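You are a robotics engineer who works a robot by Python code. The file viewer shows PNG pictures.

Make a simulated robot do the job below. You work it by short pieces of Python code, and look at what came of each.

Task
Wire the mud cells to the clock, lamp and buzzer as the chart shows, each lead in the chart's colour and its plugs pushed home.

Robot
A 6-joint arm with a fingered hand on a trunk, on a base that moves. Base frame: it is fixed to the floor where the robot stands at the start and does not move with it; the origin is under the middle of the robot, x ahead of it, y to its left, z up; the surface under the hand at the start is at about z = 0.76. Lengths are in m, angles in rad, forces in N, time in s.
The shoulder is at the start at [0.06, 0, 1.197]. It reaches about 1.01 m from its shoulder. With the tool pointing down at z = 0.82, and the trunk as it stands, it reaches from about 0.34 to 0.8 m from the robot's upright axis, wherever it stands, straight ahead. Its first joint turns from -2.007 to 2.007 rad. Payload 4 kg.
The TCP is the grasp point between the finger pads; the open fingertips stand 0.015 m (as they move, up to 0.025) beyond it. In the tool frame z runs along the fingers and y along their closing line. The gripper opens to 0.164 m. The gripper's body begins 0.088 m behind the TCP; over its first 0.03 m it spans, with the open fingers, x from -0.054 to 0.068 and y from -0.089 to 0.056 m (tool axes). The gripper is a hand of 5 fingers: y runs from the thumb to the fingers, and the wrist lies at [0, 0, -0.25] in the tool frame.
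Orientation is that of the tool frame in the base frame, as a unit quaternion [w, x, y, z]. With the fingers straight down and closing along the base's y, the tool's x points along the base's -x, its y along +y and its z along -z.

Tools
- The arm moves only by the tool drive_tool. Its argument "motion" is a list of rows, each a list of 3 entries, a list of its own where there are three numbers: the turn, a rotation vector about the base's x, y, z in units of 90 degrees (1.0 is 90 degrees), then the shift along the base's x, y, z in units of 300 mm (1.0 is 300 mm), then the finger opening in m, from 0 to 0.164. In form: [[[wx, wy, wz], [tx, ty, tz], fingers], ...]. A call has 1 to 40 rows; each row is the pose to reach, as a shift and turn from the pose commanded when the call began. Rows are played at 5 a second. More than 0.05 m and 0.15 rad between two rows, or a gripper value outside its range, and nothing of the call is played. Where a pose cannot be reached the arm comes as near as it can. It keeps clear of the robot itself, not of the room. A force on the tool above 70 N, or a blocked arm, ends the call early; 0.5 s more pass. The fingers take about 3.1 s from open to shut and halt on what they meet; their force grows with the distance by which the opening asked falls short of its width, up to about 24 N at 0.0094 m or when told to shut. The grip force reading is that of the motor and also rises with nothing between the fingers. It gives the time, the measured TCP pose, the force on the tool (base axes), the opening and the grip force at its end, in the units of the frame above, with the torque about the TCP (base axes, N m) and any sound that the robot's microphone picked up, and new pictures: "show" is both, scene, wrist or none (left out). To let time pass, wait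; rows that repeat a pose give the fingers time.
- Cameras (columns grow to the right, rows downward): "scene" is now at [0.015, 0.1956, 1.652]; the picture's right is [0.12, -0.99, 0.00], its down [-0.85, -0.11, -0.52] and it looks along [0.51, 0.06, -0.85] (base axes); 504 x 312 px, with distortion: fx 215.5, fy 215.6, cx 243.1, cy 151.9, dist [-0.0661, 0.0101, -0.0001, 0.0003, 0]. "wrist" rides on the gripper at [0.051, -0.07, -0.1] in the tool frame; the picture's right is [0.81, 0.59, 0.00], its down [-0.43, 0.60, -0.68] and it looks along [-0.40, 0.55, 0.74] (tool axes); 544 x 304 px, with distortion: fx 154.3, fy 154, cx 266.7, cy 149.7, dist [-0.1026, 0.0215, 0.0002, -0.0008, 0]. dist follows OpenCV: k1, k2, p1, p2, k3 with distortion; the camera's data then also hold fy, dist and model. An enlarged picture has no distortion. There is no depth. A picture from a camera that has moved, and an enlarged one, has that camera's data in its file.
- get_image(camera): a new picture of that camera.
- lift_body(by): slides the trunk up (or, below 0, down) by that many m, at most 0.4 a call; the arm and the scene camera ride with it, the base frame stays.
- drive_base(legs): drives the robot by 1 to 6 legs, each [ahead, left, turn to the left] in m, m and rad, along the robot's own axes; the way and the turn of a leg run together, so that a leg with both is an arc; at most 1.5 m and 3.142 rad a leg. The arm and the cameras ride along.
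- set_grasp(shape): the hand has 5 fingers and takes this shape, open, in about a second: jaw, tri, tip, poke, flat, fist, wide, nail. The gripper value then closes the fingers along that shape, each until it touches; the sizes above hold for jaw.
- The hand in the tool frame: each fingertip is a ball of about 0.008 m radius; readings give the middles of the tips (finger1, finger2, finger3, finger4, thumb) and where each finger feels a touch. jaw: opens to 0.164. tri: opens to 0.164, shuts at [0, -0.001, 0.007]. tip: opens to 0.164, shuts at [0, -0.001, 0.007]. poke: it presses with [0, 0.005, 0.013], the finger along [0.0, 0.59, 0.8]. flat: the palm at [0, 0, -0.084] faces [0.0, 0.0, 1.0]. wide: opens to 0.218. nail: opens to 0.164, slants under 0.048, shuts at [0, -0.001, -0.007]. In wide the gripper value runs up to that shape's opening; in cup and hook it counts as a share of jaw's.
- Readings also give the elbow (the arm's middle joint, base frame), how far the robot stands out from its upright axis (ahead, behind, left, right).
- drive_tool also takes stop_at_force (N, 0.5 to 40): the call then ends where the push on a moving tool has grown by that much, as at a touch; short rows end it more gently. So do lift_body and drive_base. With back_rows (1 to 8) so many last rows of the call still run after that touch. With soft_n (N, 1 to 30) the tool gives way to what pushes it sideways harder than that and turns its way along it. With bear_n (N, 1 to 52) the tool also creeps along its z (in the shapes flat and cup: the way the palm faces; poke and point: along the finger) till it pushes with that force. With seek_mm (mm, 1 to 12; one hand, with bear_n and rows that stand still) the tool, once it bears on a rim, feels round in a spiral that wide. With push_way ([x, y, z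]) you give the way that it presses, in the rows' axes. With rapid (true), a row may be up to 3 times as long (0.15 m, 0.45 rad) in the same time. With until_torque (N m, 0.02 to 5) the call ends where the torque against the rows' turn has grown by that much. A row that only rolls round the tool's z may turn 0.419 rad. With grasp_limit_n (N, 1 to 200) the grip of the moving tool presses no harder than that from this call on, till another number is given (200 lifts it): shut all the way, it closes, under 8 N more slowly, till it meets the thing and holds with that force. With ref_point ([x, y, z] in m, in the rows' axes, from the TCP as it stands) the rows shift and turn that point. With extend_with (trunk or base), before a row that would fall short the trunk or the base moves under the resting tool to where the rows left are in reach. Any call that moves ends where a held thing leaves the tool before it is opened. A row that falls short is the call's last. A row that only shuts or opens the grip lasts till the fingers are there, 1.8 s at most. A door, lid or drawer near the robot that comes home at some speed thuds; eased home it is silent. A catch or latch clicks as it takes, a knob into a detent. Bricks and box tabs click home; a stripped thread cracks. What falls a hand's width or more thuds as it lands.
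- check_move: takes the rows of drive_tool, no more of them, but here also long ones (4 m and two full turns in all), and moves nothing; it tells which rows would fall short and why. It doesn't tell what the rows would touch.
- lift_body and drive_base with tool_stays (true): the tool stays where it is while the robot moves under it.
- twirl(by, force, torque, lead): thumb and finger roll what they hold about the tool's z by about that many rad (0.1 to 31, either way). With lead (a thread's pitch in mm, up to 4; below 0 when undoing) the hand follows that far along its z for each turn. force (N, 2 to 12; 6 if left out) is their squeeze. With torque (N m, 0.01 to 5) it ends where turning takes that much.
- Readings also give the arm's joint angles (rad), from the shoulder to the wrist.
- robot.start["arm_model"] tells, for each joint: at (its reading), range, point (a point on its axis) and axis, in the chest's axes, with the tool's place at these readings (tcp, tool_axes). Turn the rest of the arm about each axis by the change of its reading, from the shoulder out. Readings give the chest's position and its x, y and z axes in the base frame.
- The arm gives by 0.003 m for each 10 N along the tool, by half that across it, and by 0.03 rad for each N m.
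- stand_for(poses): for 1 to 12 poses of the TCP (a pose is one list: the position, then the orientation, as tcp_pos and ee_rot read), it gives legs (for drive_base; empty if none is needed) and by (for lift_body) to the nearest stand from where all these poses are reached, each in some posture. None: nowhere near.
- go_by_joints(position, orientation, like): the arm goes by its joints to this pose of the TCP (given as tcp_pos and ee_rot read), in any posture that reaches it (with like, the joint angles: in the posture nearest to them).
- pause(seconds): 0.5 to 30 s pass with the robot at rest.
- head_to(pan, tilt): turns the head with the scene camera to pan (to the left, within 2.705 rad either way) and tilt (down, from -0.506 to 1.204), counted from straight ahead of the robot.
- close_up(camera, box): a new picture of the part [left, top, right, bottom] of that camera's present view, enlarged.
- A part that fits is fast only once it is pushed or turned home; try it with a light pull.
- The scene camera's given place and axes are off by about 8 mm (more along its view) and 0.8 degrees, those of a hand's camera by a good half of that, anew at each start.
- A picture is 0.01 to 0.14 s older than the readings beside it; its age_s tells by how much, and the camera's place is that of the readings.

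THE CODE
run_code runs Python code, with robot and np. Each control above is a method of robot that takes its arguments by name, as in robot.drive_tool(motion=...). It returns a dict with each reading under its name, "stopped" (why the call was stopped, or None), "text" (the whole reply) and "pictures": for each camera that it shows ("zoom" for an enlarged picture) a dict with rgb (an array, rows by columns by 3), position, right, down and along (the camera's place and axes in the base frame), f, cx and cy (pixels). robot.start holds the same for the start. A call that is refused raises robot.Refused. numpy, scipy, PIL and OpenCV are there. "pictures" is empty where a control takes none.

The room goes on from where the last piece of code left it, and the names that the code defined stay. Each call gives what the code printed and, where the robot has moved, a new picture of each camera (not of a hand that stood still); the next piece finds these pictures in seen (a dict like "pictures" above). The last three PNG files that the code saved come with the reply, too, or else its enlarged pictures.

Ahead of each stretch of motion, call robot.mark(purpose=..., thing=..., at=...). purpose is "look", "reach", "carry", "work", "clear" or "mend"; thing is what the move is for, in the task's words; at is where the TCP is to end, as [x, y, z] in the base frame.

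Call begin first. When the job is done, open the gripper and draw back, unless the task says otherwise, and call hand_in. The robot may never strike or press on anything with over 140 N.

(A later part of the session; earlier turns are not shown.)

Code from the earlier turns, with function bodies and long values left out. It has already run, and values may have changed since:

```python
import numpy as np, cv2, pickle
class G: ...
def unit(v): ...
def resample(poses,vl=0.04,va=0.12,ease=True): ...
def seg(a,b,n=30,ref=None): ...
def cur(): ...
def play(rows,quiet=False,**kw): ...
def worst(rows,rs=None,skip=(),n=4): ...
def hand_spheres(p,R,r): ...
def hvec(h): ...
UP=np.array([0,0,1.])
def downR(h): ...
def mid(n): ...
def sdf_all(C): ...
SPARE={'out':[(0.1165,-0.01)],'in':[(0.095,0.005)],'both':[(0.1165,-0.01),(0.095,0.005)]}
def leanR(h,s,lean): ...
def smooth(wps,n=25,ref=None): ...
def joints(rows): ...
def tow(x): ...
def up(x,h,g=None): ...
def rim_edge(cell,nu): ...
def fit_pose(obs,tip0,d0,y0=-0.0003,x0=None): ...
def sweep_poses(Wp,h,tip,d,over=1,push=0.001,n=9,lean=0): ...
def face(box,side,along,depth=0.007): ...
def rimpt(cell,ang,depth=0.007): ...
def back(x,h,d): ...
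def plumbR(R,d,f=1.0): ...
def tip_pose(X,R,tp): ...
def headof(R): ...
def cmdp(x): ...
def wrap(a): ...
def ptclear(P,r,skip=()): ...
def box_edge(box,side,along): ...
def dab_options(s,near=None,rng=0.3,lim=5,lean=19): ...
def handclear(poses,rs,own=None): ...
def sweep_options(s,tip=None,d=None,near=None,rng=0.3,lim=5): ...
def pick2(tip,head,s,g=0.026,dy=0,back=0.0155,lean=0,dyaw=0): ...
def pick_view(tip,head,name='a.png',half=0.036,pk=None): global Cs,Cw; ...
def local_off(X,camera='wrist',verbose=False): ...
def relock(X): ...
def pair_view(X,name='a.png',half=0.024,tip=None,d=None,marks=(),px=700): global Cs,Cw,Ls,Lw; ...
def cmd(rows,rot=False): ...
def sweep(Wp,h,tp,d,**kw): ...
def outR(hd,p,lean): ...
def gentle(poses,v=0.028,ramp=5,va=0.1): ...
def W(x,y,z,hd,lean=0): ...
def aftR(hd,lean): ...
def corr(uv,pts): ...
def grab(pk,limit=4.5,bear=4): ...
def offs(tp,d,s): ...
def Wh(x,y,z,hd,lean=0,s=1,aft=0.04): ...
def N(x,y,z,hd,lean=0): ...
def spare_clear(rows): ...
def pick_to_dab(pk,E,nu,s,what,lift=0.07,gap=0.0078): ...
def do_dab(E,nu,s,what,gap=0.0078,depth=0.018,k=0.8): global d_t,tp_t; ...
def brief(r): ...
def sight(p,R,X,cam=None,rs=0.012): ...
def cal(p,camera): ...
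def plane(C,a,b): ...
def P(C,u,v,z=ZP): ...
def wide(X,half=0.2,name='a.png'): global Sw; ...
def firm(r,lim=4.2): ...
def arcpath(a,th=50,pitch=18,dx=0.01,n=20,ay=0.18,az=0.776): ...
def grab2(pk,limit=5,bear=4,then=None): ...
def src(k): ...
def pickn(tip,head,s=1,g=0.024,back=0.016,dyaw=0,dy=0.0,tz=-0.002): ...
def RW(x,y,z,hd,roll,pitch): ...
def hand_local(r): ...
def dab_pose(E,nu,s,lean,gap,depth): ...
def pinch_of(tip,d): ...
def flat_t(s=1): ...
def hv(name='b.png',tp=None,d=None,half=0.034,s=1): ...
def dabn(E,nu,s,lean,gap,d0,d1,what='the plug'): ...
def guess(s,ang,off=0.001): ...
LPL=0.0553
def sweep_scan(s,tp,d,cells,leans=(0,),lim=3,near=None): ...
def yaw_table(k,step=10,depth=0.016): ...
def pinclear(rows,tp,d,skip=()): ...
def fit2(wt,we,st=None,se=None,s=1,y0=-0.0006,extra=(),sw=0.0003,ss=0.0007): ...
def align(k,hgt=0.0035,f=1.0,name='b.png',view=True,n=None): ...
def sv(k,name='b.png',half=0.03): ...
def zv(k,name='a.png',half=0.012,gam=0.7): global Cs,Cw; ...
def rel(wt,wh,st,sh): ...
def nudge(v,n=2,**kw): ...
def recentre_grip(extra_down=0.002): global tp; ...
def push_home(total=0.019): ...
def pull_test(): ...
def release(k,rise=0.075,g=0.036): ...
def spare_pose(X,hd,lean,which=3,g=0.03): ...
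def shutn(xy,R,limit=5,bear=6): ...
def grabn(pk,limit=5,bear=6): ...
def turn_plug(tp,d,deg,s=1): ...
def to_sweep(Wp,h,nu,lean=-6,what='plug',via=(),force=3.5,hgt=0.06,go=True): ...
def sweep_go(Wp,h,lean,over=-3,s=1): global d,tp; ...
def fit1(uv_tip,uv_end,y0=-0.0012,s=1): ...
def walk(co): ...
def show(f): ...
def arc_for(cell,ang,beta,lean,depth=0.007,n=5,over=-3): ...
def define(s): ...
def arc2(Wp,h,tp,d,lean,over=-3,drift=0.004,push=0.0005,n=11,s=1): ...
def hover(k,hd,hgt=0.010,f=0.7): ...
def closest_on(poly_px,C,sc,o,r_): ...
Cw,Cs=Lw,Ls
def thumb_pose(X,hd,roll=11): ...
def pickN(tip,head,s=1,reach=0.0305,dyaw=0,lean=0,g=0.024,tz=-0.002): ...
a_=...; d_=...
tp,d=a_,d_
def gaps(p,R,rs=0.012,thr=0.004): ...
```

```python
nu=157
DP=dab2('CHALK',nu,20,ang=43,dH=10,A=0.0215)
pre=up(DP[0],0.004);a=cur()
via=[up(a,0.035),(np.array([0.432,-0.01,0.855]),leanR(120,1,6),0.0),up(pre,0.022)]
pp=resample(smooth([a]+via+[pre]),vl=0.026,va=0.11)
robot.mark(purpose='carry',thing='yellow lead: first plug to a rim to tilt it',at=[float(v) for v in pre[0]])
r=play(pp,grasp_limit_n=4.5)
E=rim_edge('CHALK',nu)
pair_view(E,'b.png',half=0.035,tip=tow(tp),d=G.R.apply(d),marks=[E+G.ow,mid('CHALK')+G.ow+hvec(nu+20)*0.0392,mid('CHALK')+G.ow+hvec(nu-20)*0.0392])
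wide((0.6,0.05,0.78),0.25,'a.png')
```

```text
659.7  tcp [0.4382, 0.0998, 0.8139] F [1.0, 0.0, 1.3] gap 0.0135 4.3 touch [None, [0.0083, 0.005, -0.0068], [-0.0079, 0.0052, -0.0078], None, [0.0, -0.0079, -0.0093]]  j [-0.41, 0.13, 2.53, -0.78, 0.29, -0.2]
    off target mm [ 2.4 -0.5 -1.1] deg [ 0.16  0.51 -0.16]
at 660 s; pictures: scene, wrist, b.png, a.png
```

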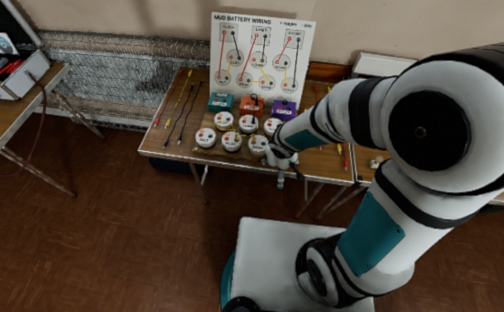

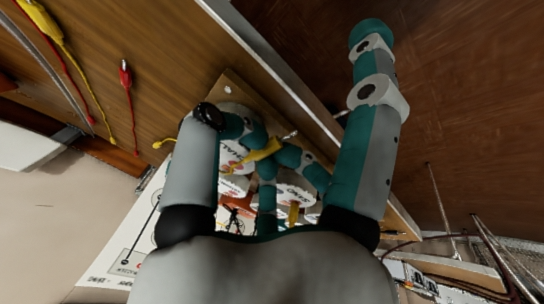

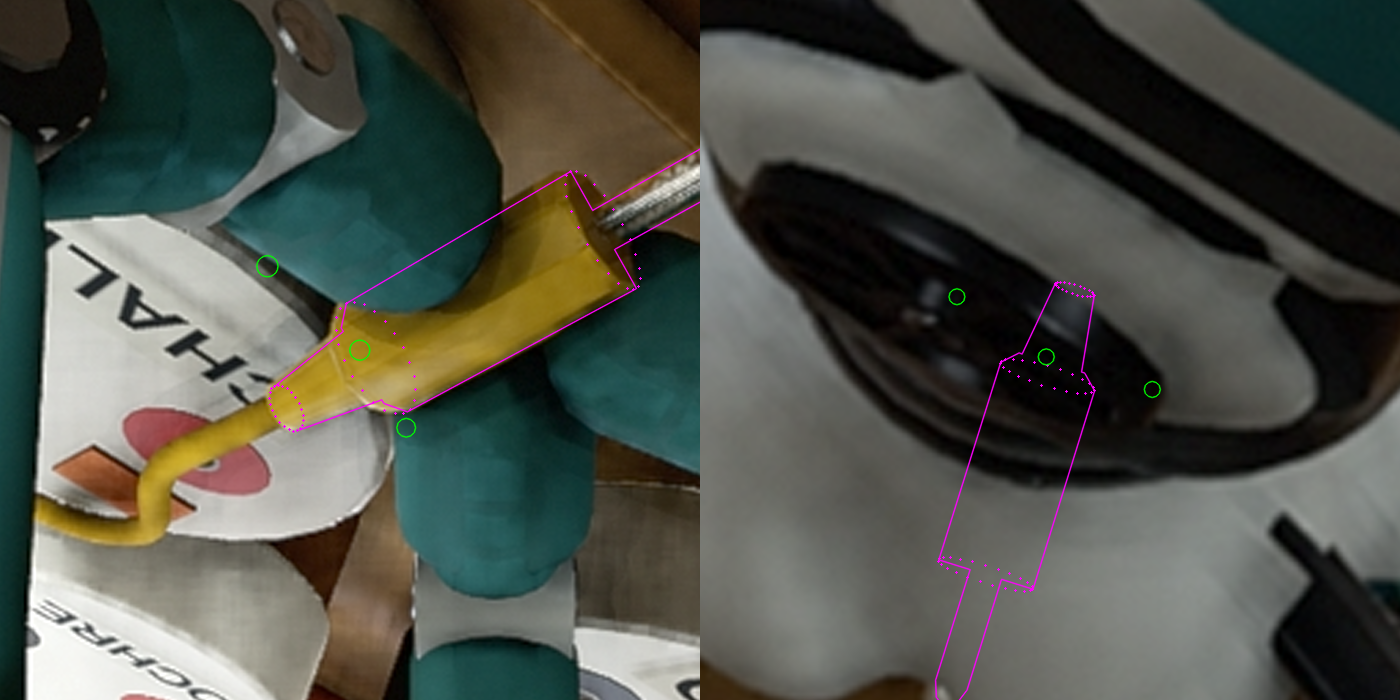

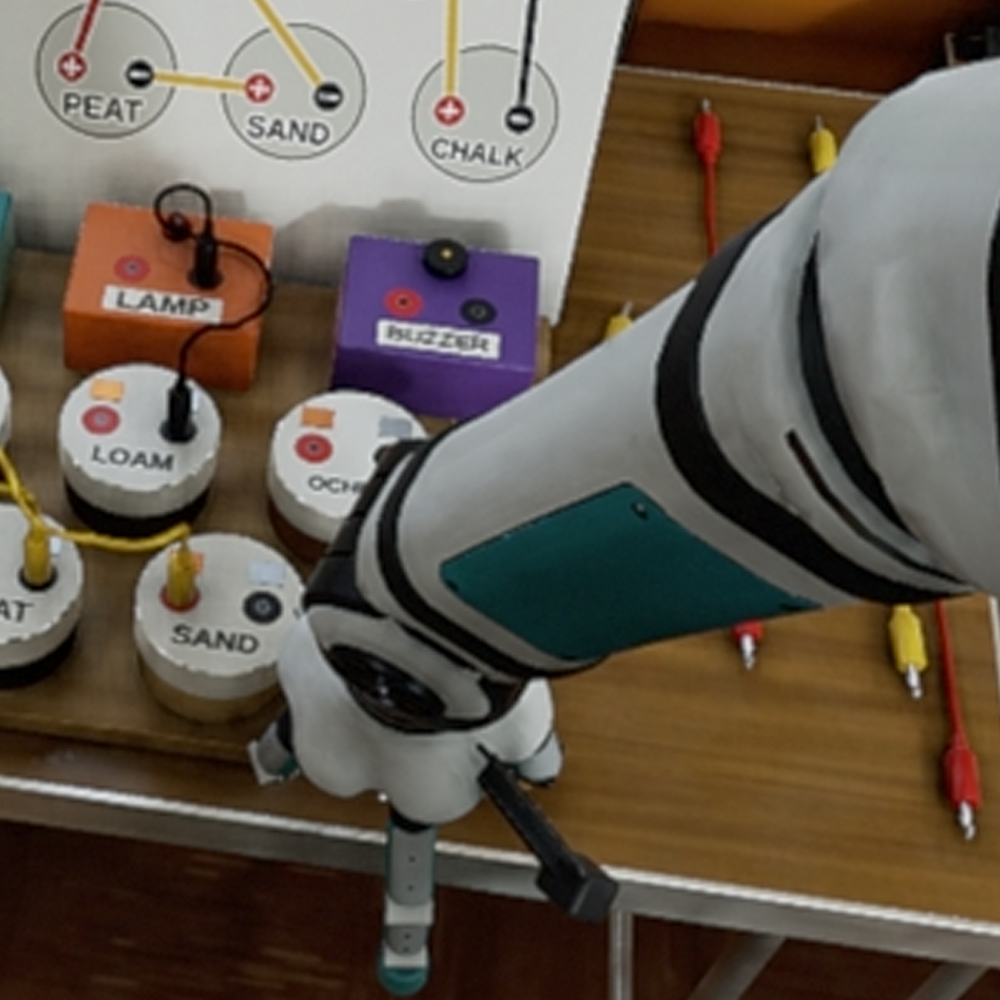

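```python
DP=dab2('CHALK',nu,20,ang=43,dH=10,A=0.0215,E=rim_edge('CHALK',nu)+G.ow-hvec(nu)*0.0003)
rows=cmd(DP,rot=True)
robot.mark(purpose='work',thing='tilt the yellow plug pin-down on a rim',at=[float(v) for v in rows[-1][0]])
r=play(rows,stop_at_force=7,grasp_limit_n=4.0)
an=np.radians(43);d=np.array([np.cos(an),0,np.sin(an)]);tp=np.array([0,-0.0015,G.tz])+d*0.031
hv('b.png');print(G.tips)
```

```text
662.0  tcp [0.4393, 0.0989, 0.7959] F [-0.6, 0.2, -1.1] gap 0.0133 2.3 touch [None, [0.0078, 0.0045, -0.0042], [-0.0065, 0.0054, -0.0113], None, [-0.0002, -0.008, -0.0091]]  j [-0.41, 0.19, 2.53, -0.98, 0.24, 0.0]
    off target mm [-1.1 -0.5  0.4] deg [ 0.39  0.42 -0.41]
[[ 0.0974 -0.0307  0.    ]
 [ 0.008   0.0106 -0.0077]
 [-0.0082  0.0115 -0.0079]
 [-0.0979 -0.0323 -0.0008]
 [-0.0004 -0.0137 -0.0093]]
at 662 s; pictures: scene, wrist, b.png
```

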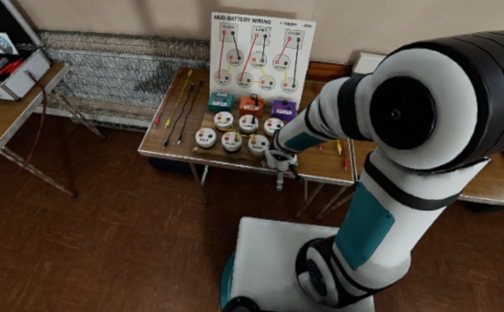

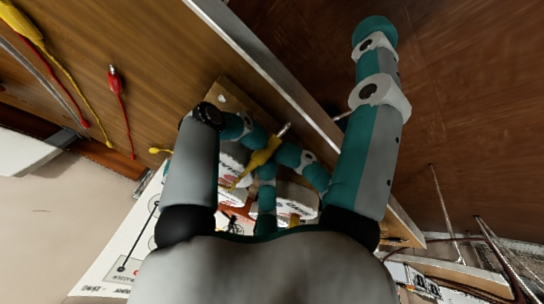

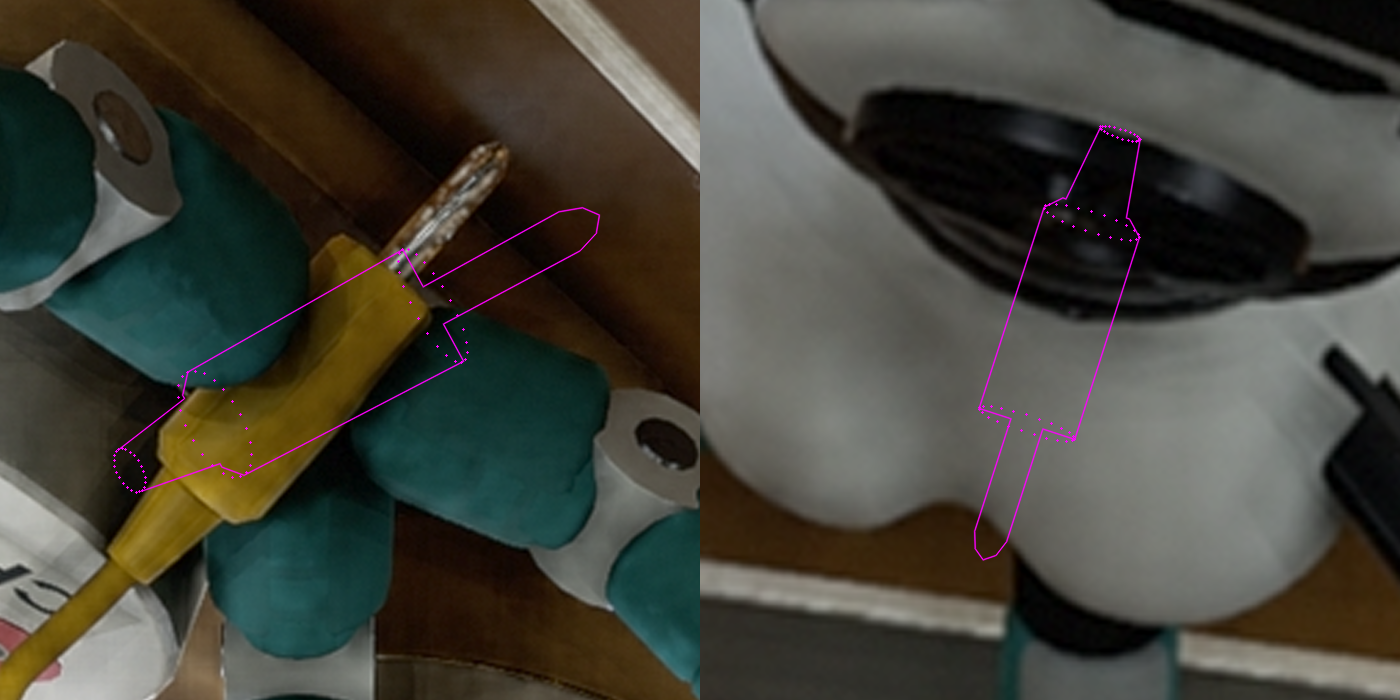

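```python
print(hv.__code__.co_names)
def hv(name='b.png',half=0.034):
    t_,d_=globals()['tp'],globals()['d']
    pair_view(tow(t_-d_*0.027),name,half=half,tip=tow(t_),d=G.R.apply(d_))
tp,d=fit1((501,145),(127,566),-0.0017)
tp,d=fit3([('w',0.0,(501,145),0.3),('w',LPL,(127,566),0.3),('w',0.0175,(397,268),0.5)],through=pinch_of(tp,d),sth=0.0006)
hv('b.png')
```

```text
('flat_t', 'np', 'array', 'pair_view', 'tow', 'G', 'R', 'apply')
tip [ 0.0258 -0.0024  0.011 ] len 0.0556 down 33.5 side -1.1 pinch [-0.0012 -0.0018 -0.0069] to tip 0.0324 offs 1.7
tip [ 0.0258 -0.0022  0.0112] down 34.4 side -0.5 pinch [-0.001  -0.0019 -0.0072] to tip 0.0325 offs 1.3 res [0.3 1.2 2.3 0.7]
at 662 s; pictures: b.png
```

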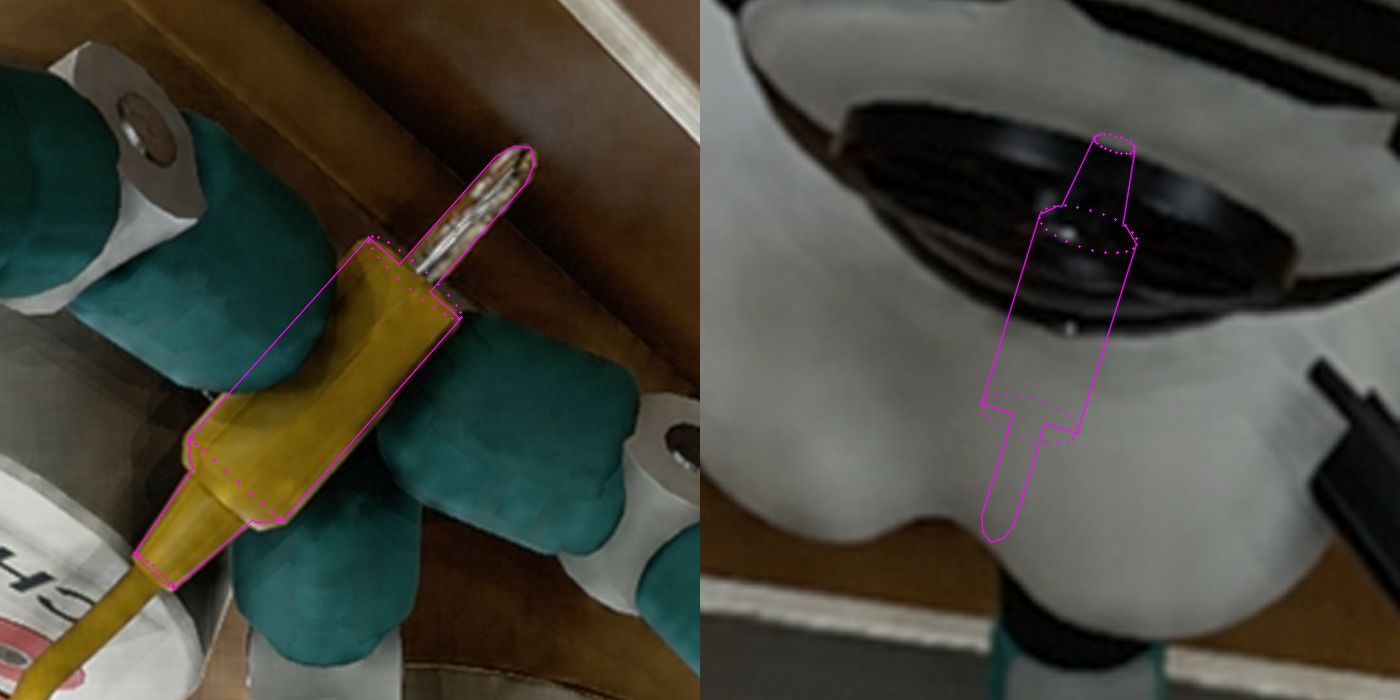

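```python
for z in (0.8195,0.818,0.8165):
    o=[]
    for uv in [(0,455),(60,494),(110,537),(190,622),(203,665)]:
        X=P(Cw,*uv,z);v=X-mid('CHALK')-G.ow;o.append((round(np.hypot(*v[:2]),4),round(np.degrees(np.arctan2(v[1],v[0])))))
    print(z,o)
B=tow(tp-d*LPL);print('boot end',B, np.hypot(*(B-mid('CHALK')-G.ow)[:2]),G.R.apply(d))
print(gaps(G.p,G.R,thr=0.008))
for t in tow(G.tips): print(t.round(4),np.hypot(*(t-mid('CHALK')-G.ow)[:2]).round(4))
```

```text
0.8195 [(np.float64(0.0382), -174), (np.float64(0.0377), 176), (np.float64(0.0368), 165), (np.float64(0.0373), 140), (np.float64(0.0374), 124)]
0.818 [(np.float64(0.0352), -174), (np.float64(0.0349), 174), (np.float64(0.0342), 162), (np.float64(0.036), 135), (np.float64(0.0372), 118)]
0.8165 [(np.float64(0.0322), -175), (np.float64(0.032), 172), (np.float64(0.0318), 158), (np.float64(0.035), 129), (np.float64(0.0373), 112)]
boot end [0.4503 0.0944 0.8216] 0.04094772014008699 [-0.5668  0.1284 -0.8138]
CHALK/fin2 3.3,CHALK/tip2 3.2,CHALK/spare3 -0.7
[0.3432 0.0901 0.7624] 0.1459
[0.4318 0.1115 0.8004] 0.0648
[0.4468 0.1089 0.8062] 0.0507
[0.5211 0.0463 0.8301] 0.0471
[0.4334 0.0862 0.8047] 0.0556
at 662 s; pictures: none, as the robot has not moved
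```

```python
a=cur();dv=-hvec(163)*0.0033-UP*0.0012
r=play([(a[0]+dv*f,a[1],0.0) for f in (0.35,0.7,1,1)],stop_at_force=5,grasp_limit_n=4.0)
an=np.radians(43);d=np.array([np.cos(an),0,np.sin(an)]);tp=np.array([-0.001,-0.0018,-0.0075])+d*0.0325
hv('b.png');print(G.tips)
```

```text
663.0  tcp [0.4438, 0.0987, 0.7935] F [-1.6, 0.9, -0.1] gap 0.0128 3.2 touch [None, [0.0081, 0.0038, -0.0052], [-0.0139, 0.0111, -0.0107], None, [0.0015, -0.0084, -0.0086]]  j [-0.4, 0.2, 2.52, -0.99, 0.24, 0.01]
    off target mm [ 0.2  0.2 -0.8] deg [ 0.37  0.55 -0.18]
[[ 0.1005 -0.0322 -0.0026]
 [ 0.008   0.0104 -0.0085]
 [-0.0099  0.0108 -0.0078]
 [-0.1015 -0.0327 -0.0014]
 [-0.0001 -0.014  -0.0074]]
at 663 s; pictures: scene, wrist, b.png
```

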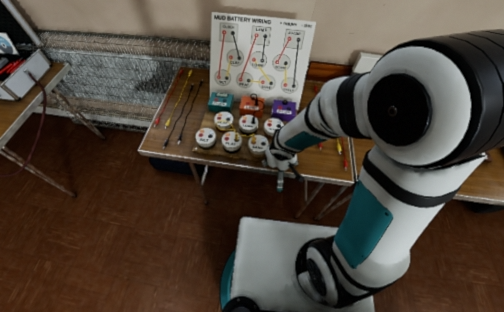

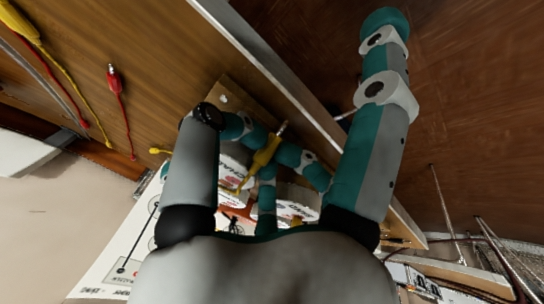

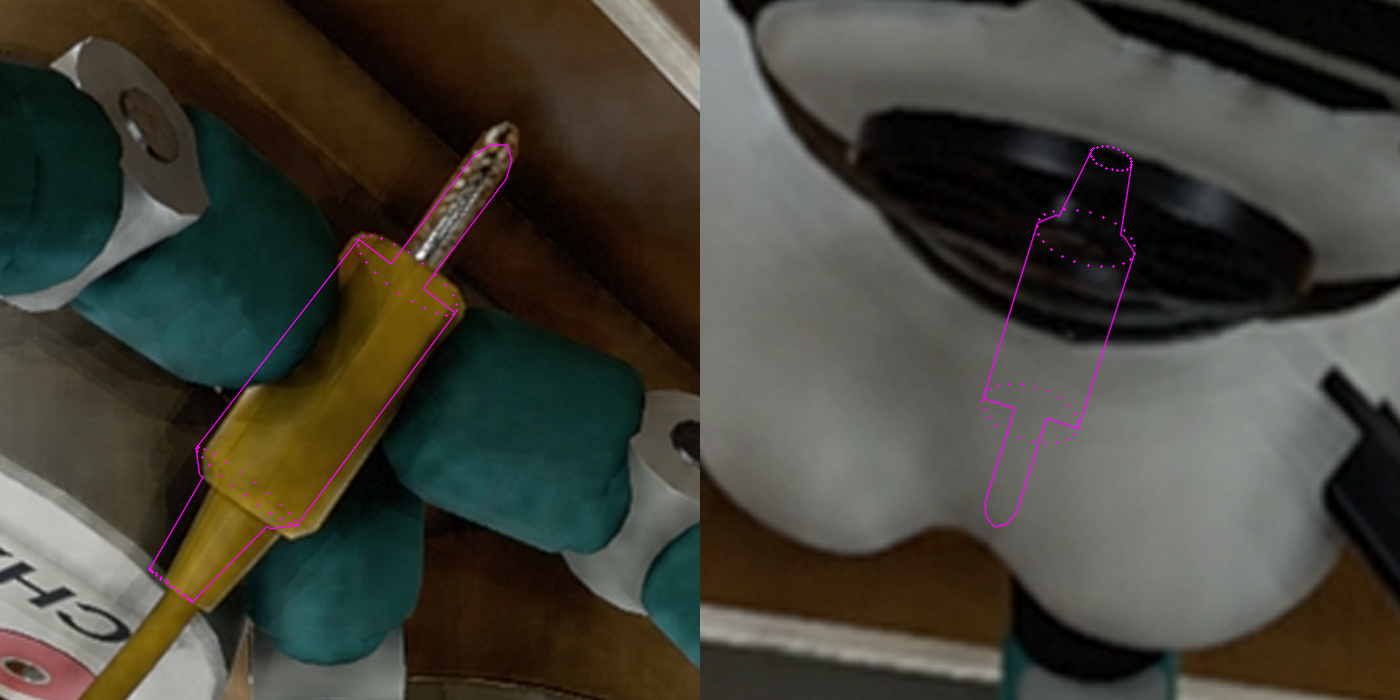

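```python
tp,d=fit1((509,123),(186,594),-0.0017)
print(tp,d)
tp,d=fit3([('w',0.0,(509,123),0.3),('w',LPL,(186,594),0.3)],through=pinch_of(tp,d),sth=0.0006)
hv('b.png')
print(G.scam)
hole_scan('SAND-',hds=range(30,130,5),ang=46,L=0.031)
wide((0.6,0.05,0.78),0.25,'a.png')
```

```text
tip [ 0.024  -0.0032  0.0158] len 0.0569 down 45.2 side -1.9 pinch [-0.0002 -0.0021 -0.0085] to tip 0.0343 offs -0.8
[ 0.024  -0.0032  0.0158] [ 0.7047 -0.0333  0.7087]
tip [ 0.0248 -0.0051  0.0124] down 40.0 side -5.4 pinch [-0.0002 -0.002  -0.0086] to tip 0.0328 offs -0.8 res [0. 0. 0.]
[0.0296 0.1903 1.4998]
SAND- 30:1(LOAM,spare0) see 0 | 35:1(LOAM,spare0) see 1 | 40:4(LOAM,spare0) see 2 | 45:8(PEAT,spare0) see 3 | 50:3(PEAT,spare0) see 1 | 55:1(PEAT,spare0) see -4 | 60:1(PEAT,spare0) see -8 | 80:1(PEAT,spare0) see 6 | 85:1(CHALK,spare3) see 10 | 90:1(CHALK,spare3) see 10 | 95:1(CHALK,spare3) see 3 | 100:1(CHALK,spare3) see -5 | 105:1(CHALK,spare3) see -12 | 110:1(CHALK,spare3) see -19 | 115:1(CHALK,spare3) see -15 | 120:-1(plug SAND+,fin1) see -8
at 663 s; pictures: b.png, a.png
```

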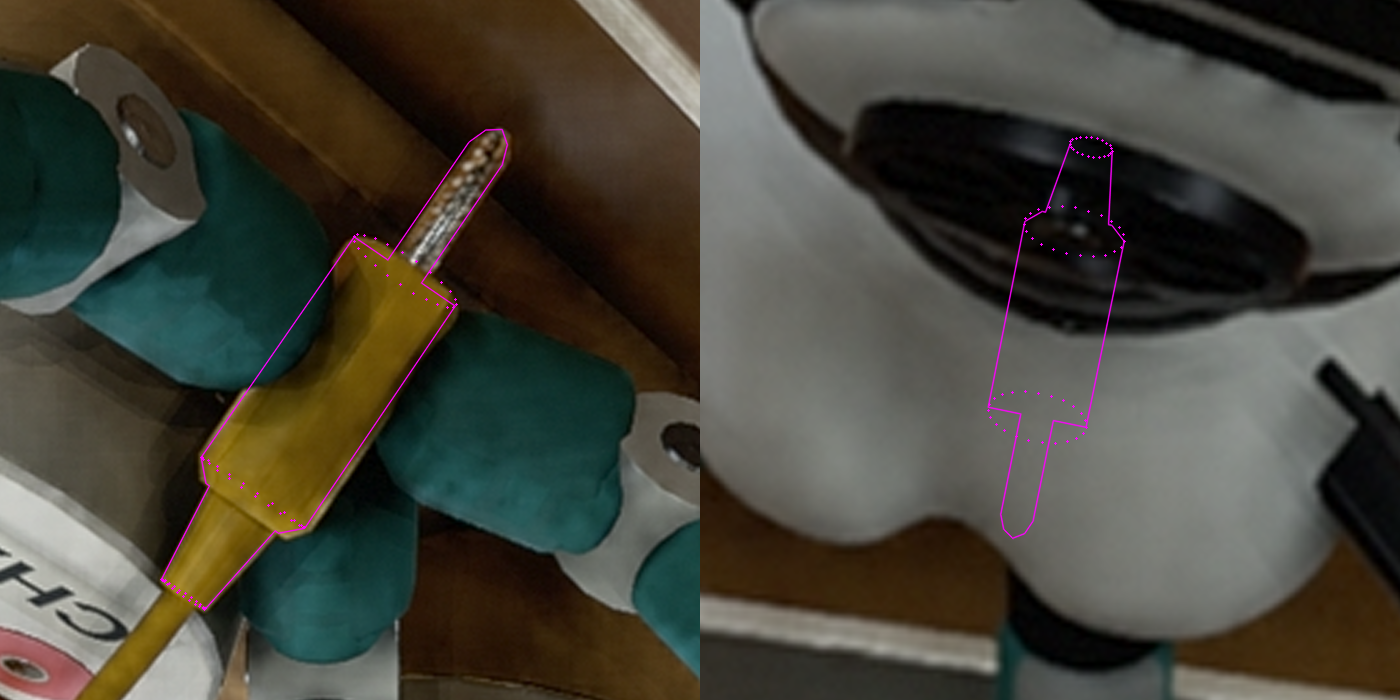

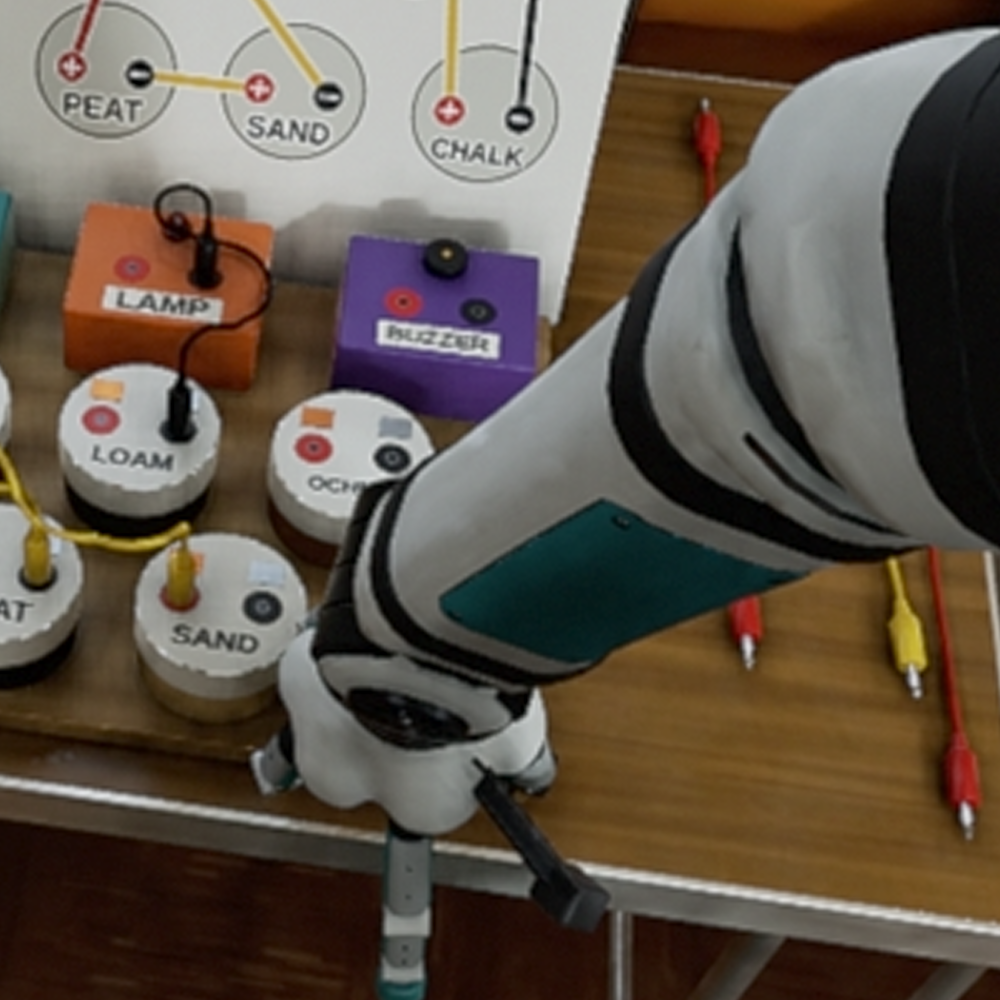

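```python
tp,d=np.array([0.0243,-0.0035,0.0143]),unit(np.array([np.cos(np.radians(43)),-0.04,np.sin(np.radians(43))]))
a=cur()
drag=(np.array([0.415,-0.045,0.955]),leanR(172,1,0),0.0)
via=[(a[0]+hvec(160)*0.004+UP*0.006,a[1],0.0),(a[0]+hvec(160)*0.006+UP*0.035,a[1],0.0),(np.array([0.435,0.06,0.885]),leanR(168,1,10),0.0),(np.array([0.43,-0.02,0.93]),leanR(170,1,3),0.0)]
pp=resample(smooth([a]+via+[drag]),vl=0.024,va=0.1)
pp=[via[0]]+[x for x in pp if x[0][2]>via[0][0][2]+0.002]
j=joints(pp);print(len(pp),j,worst(pp[1:],rs=0.012),pinclear(pp[1:],tp,d))
if j['err']<0.002:
    robot.mark(purpose='carry',thing='yellow lead: draw its second plug nearer, on the way to SAND −',at=[float(v) for v in drag[0]])
    r=play(pp,grasp_limit_n=4.2)
    hv('b.png');wide((0.6,0.02,0.78),0.25,'a.png')
```

```text
12 {'err': 0.0, 'step': [0.07, 0.07, 0.03, 0.28, 0.1, 0.32], 'j6': (np.float64(0.25), np.float64(0.97)), 'j7': (np.float64(-1.55), np.float64(0.01)), 'end': [0.12, -0.15, 2.31, 0.0, 0.97, -1.55]} [(8.2, 'CHALK', 'tip2', 0), (27.6, 'SAND', 'fin2', 0), (42.9, 'board', 'tip1', 0), (52.0, 'table', 'spare0', 0)] (17.5, 'CHALK', 0)
666.2  tcp [0.4154, -0.0444, 0.9543] F [-0.3, 0.0, -0.1] gap 0.0119 4.1 touch [None, [0.0067, 0.0042, -0.0079], [-0.0059, 0.0069, -0.011], None, [0.0004, -0.0069, -0.0077]]  j [0.12, -0.15, 2.31, -0.0, 0.98, -1.54]
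    off target mm [ 0.4  0.6 -0.7] deg [-0.1   0.24 -0.15]
at 666 s; pictures: scene, wrist, b.png, a.png
```

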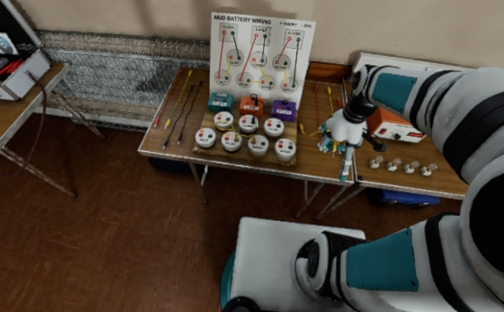

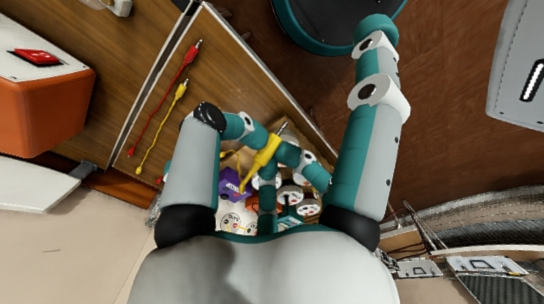

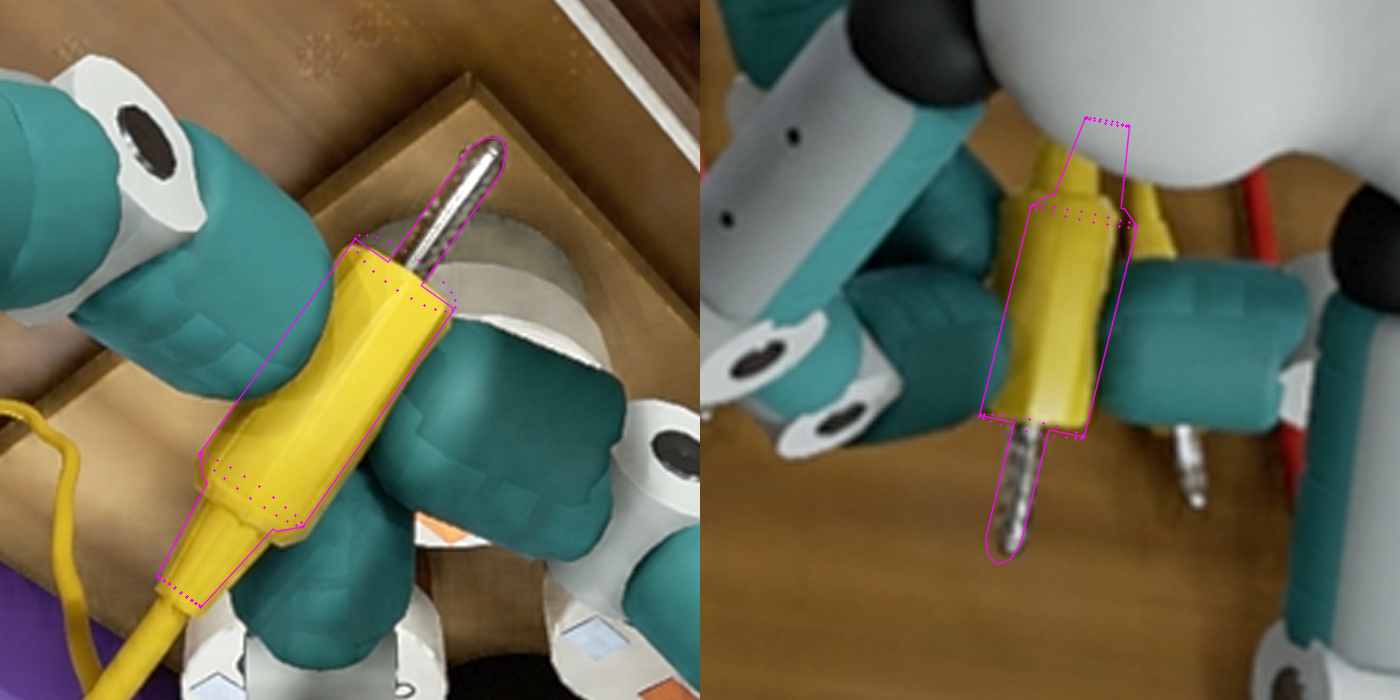

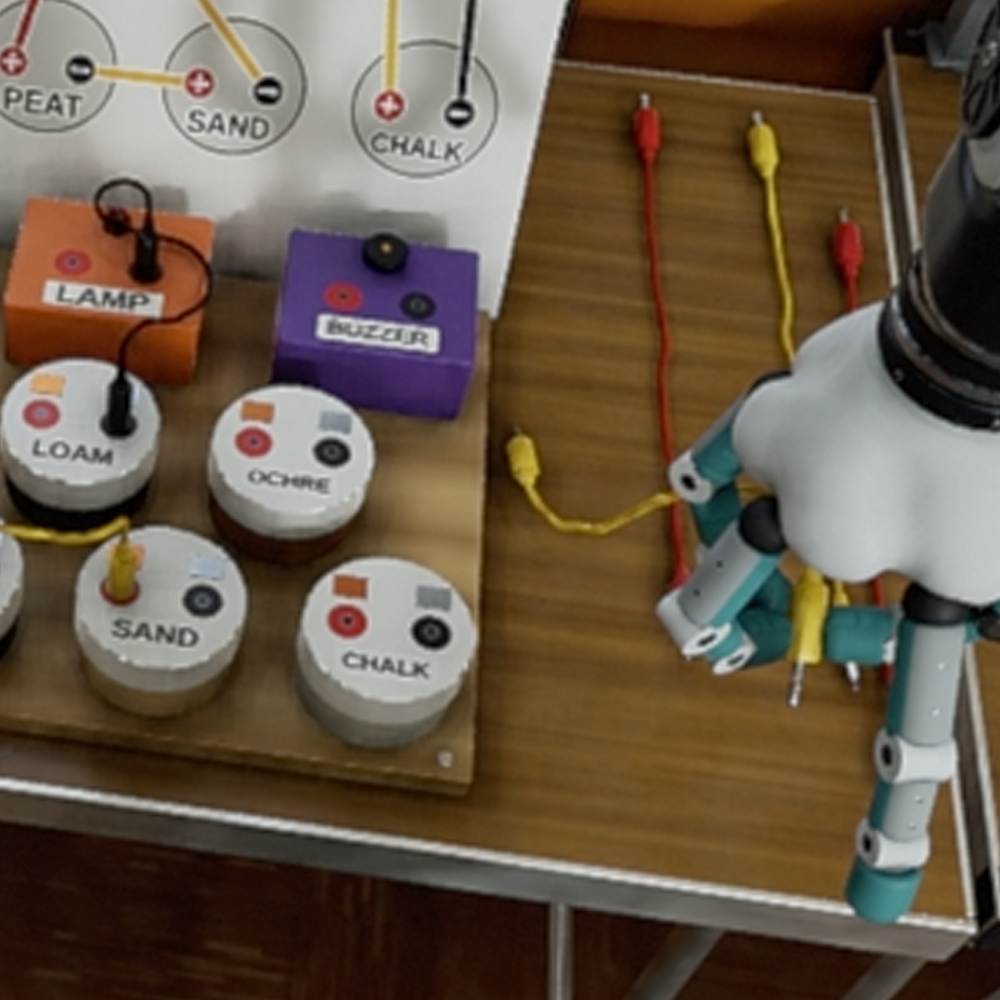

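```python
tp,d=fit3([('w',0.0,(497,140),0.3),('w',LPL,(180,603),0.3),('s',0.0,(1009,556),0.8),('s',0.0175,(1030,425),0.8),('s',0.0455,(1063,197),0.8)],through=[0,-0.001,G.tz-0.0005],sth=0.001)
print(P(Sw,517,427),P(Sw,531,490),P(Sw,488,500,0.7735),P(Sw,480,620,0.7735))
T=P(Sw,524,460);pair_view(T,'b.png',half=0.06)
```

```text
tip [ 0.0243 -0.0043  0.013 ] down 39.7 side -5.7 pinch [-0.0008 -0.001  -0.0078] to tip 0.0327 offs 0.6 res [0.3 0.4 0.6 1.  1.3 0.9]
[0.6599 0.0075 0.7667] [0.6191 0.0011 0.7667] [0.6044 0.0245 0.7735] [0.5308 0.029  0.7735]
at 666 s; pictures: b.png
```

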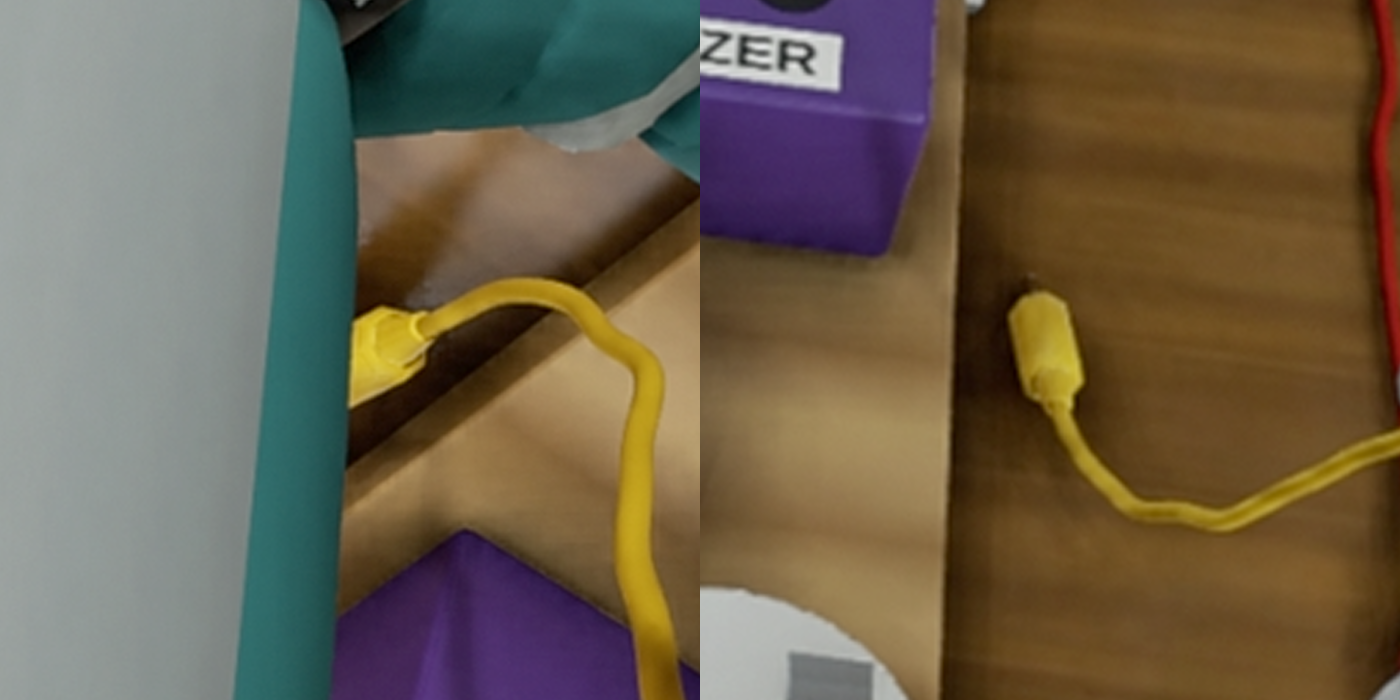

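```python
a=cur()
b=(np.array([0.475,-0.085,1.025]),downR(178),0.0)
pp=resample(smooth([a,(np.array([0.43,-0.085,0.975]),downR(175),0.0),b]),vl=0.02,va=0.1)
j=joints(pp);print(len(pp),j)
robot.mark(purpose='carry',thing='yellow lead: draw its second plug into the free lane',at=[float(v) for v in b[0]])
r=play(pp,grasp_limit_n=4.2)
wide((0.6,0.0,0.80),0.2,'a.png');pair_view(np.array([0.59,-0.03,0.785]),'b.png',half=0.08)
```

```text
8 {'err': 0.0, 'step': [0.04, 0.02, 0.05, 0.0, 0.03, 0.05], 'j6': (np.float64(0.98), np.float64(1.16)), 'j7': (np.float64(-1.73), np.float64(-1.57)), 'end': [0.2, -0.05, 2.03, 0.0, 1.16, -1.73]}
668.4  tcp [0.4753, -0.0866, 1.0267] F [0.4, 0.4, 0.2] gap 0.0119 4.1 touch [None, [0.006, 0.0041, -0.0062], [-0.0057, 0.0059, -0.0109], None, [0.0012, -0.0065, -0.008]]  j [0.2, -0.04, 2.02, -0.0, 1.18, -1.73]
    off target mm [ 0.3 -1.6  1.7] deg [ 0.01  0.46 -0.18]
at 669 s; pictures: scene, wrist, a.png, b.png
```

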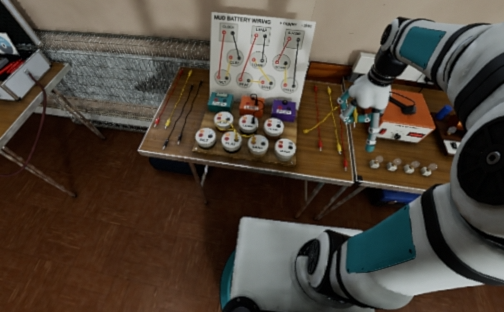

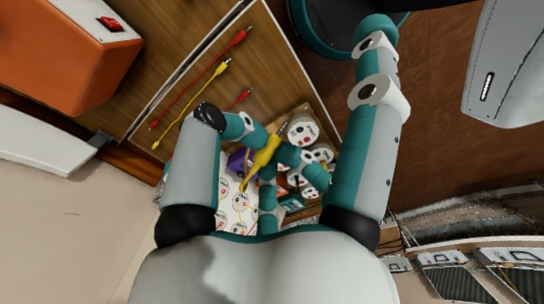

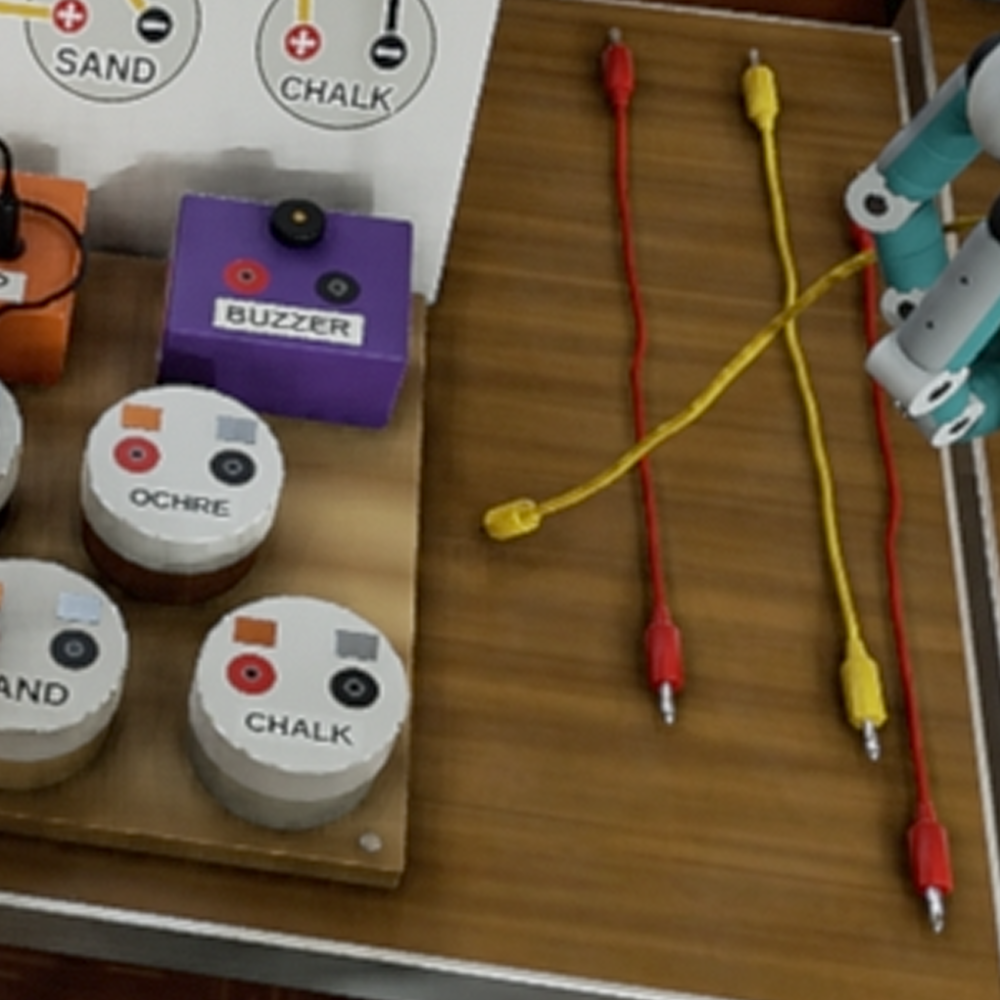

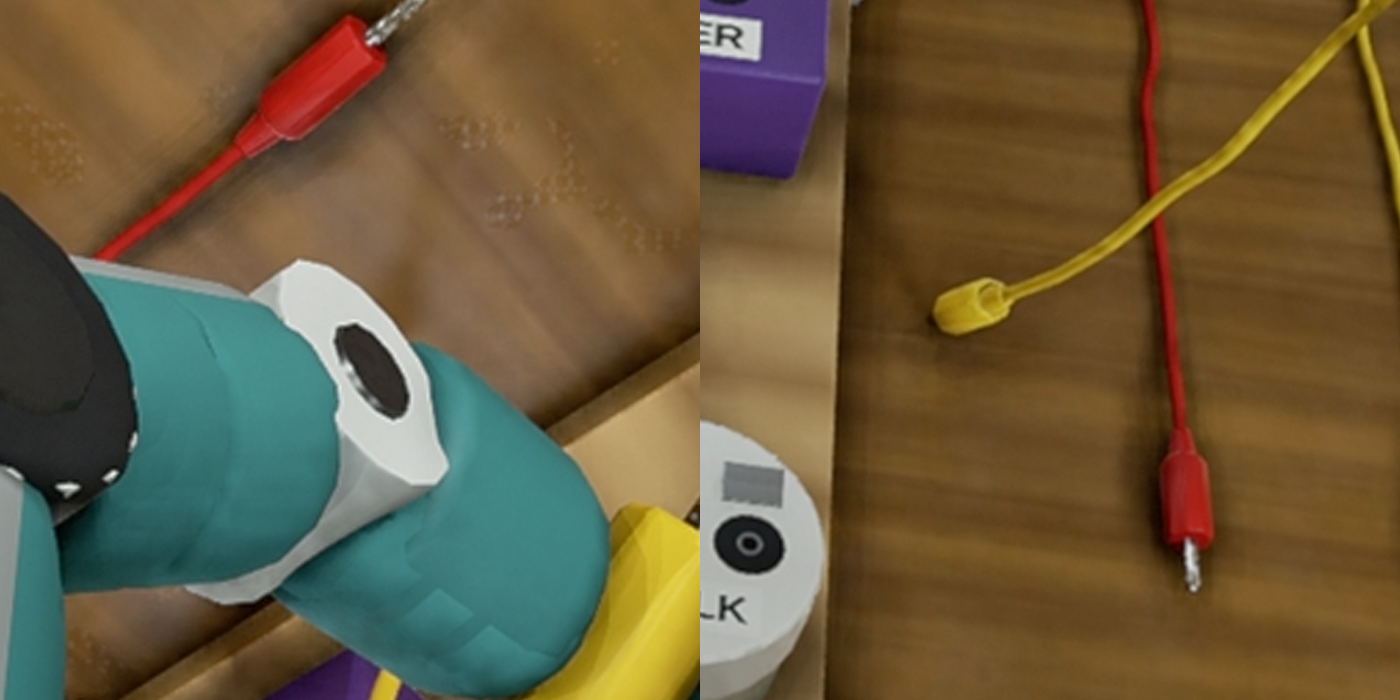

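```python
print(P(Cs,930-700,325,0.7625))
a=cur()
b=(np.array([0.478,-0.132,1.036]),downR(178),0.0)
pp=resample(seg(a,b),vl=0.016,va=0.1)
r=play(pp,grasp_limit_n=4.2)
pair_view(np.array([0.59,-0.04,0.785]),'b.png',half=0.08)
```

```text
[ 0.6124 -0.0019  0.7625]
670.0  tcp [0.4775, -0.1315, 1.0354] F [-0.4, 0.2, 0.2] gap 0.0119 4.3 touch [None, [0.0056, 0.0038, -0.0076], [-0.0067, 0.0057, -0.0105], None, [0.0009, -0.0069, -0.008]]  j [0.31, -0.01, 1.96, 0.0, 1.2, -1.84]
    off target mm [-0.5  0.5 -0.6] deg [ 0.12  0.46 -0.18]
at 670 s; pictures: scene, wrist, b.png
```

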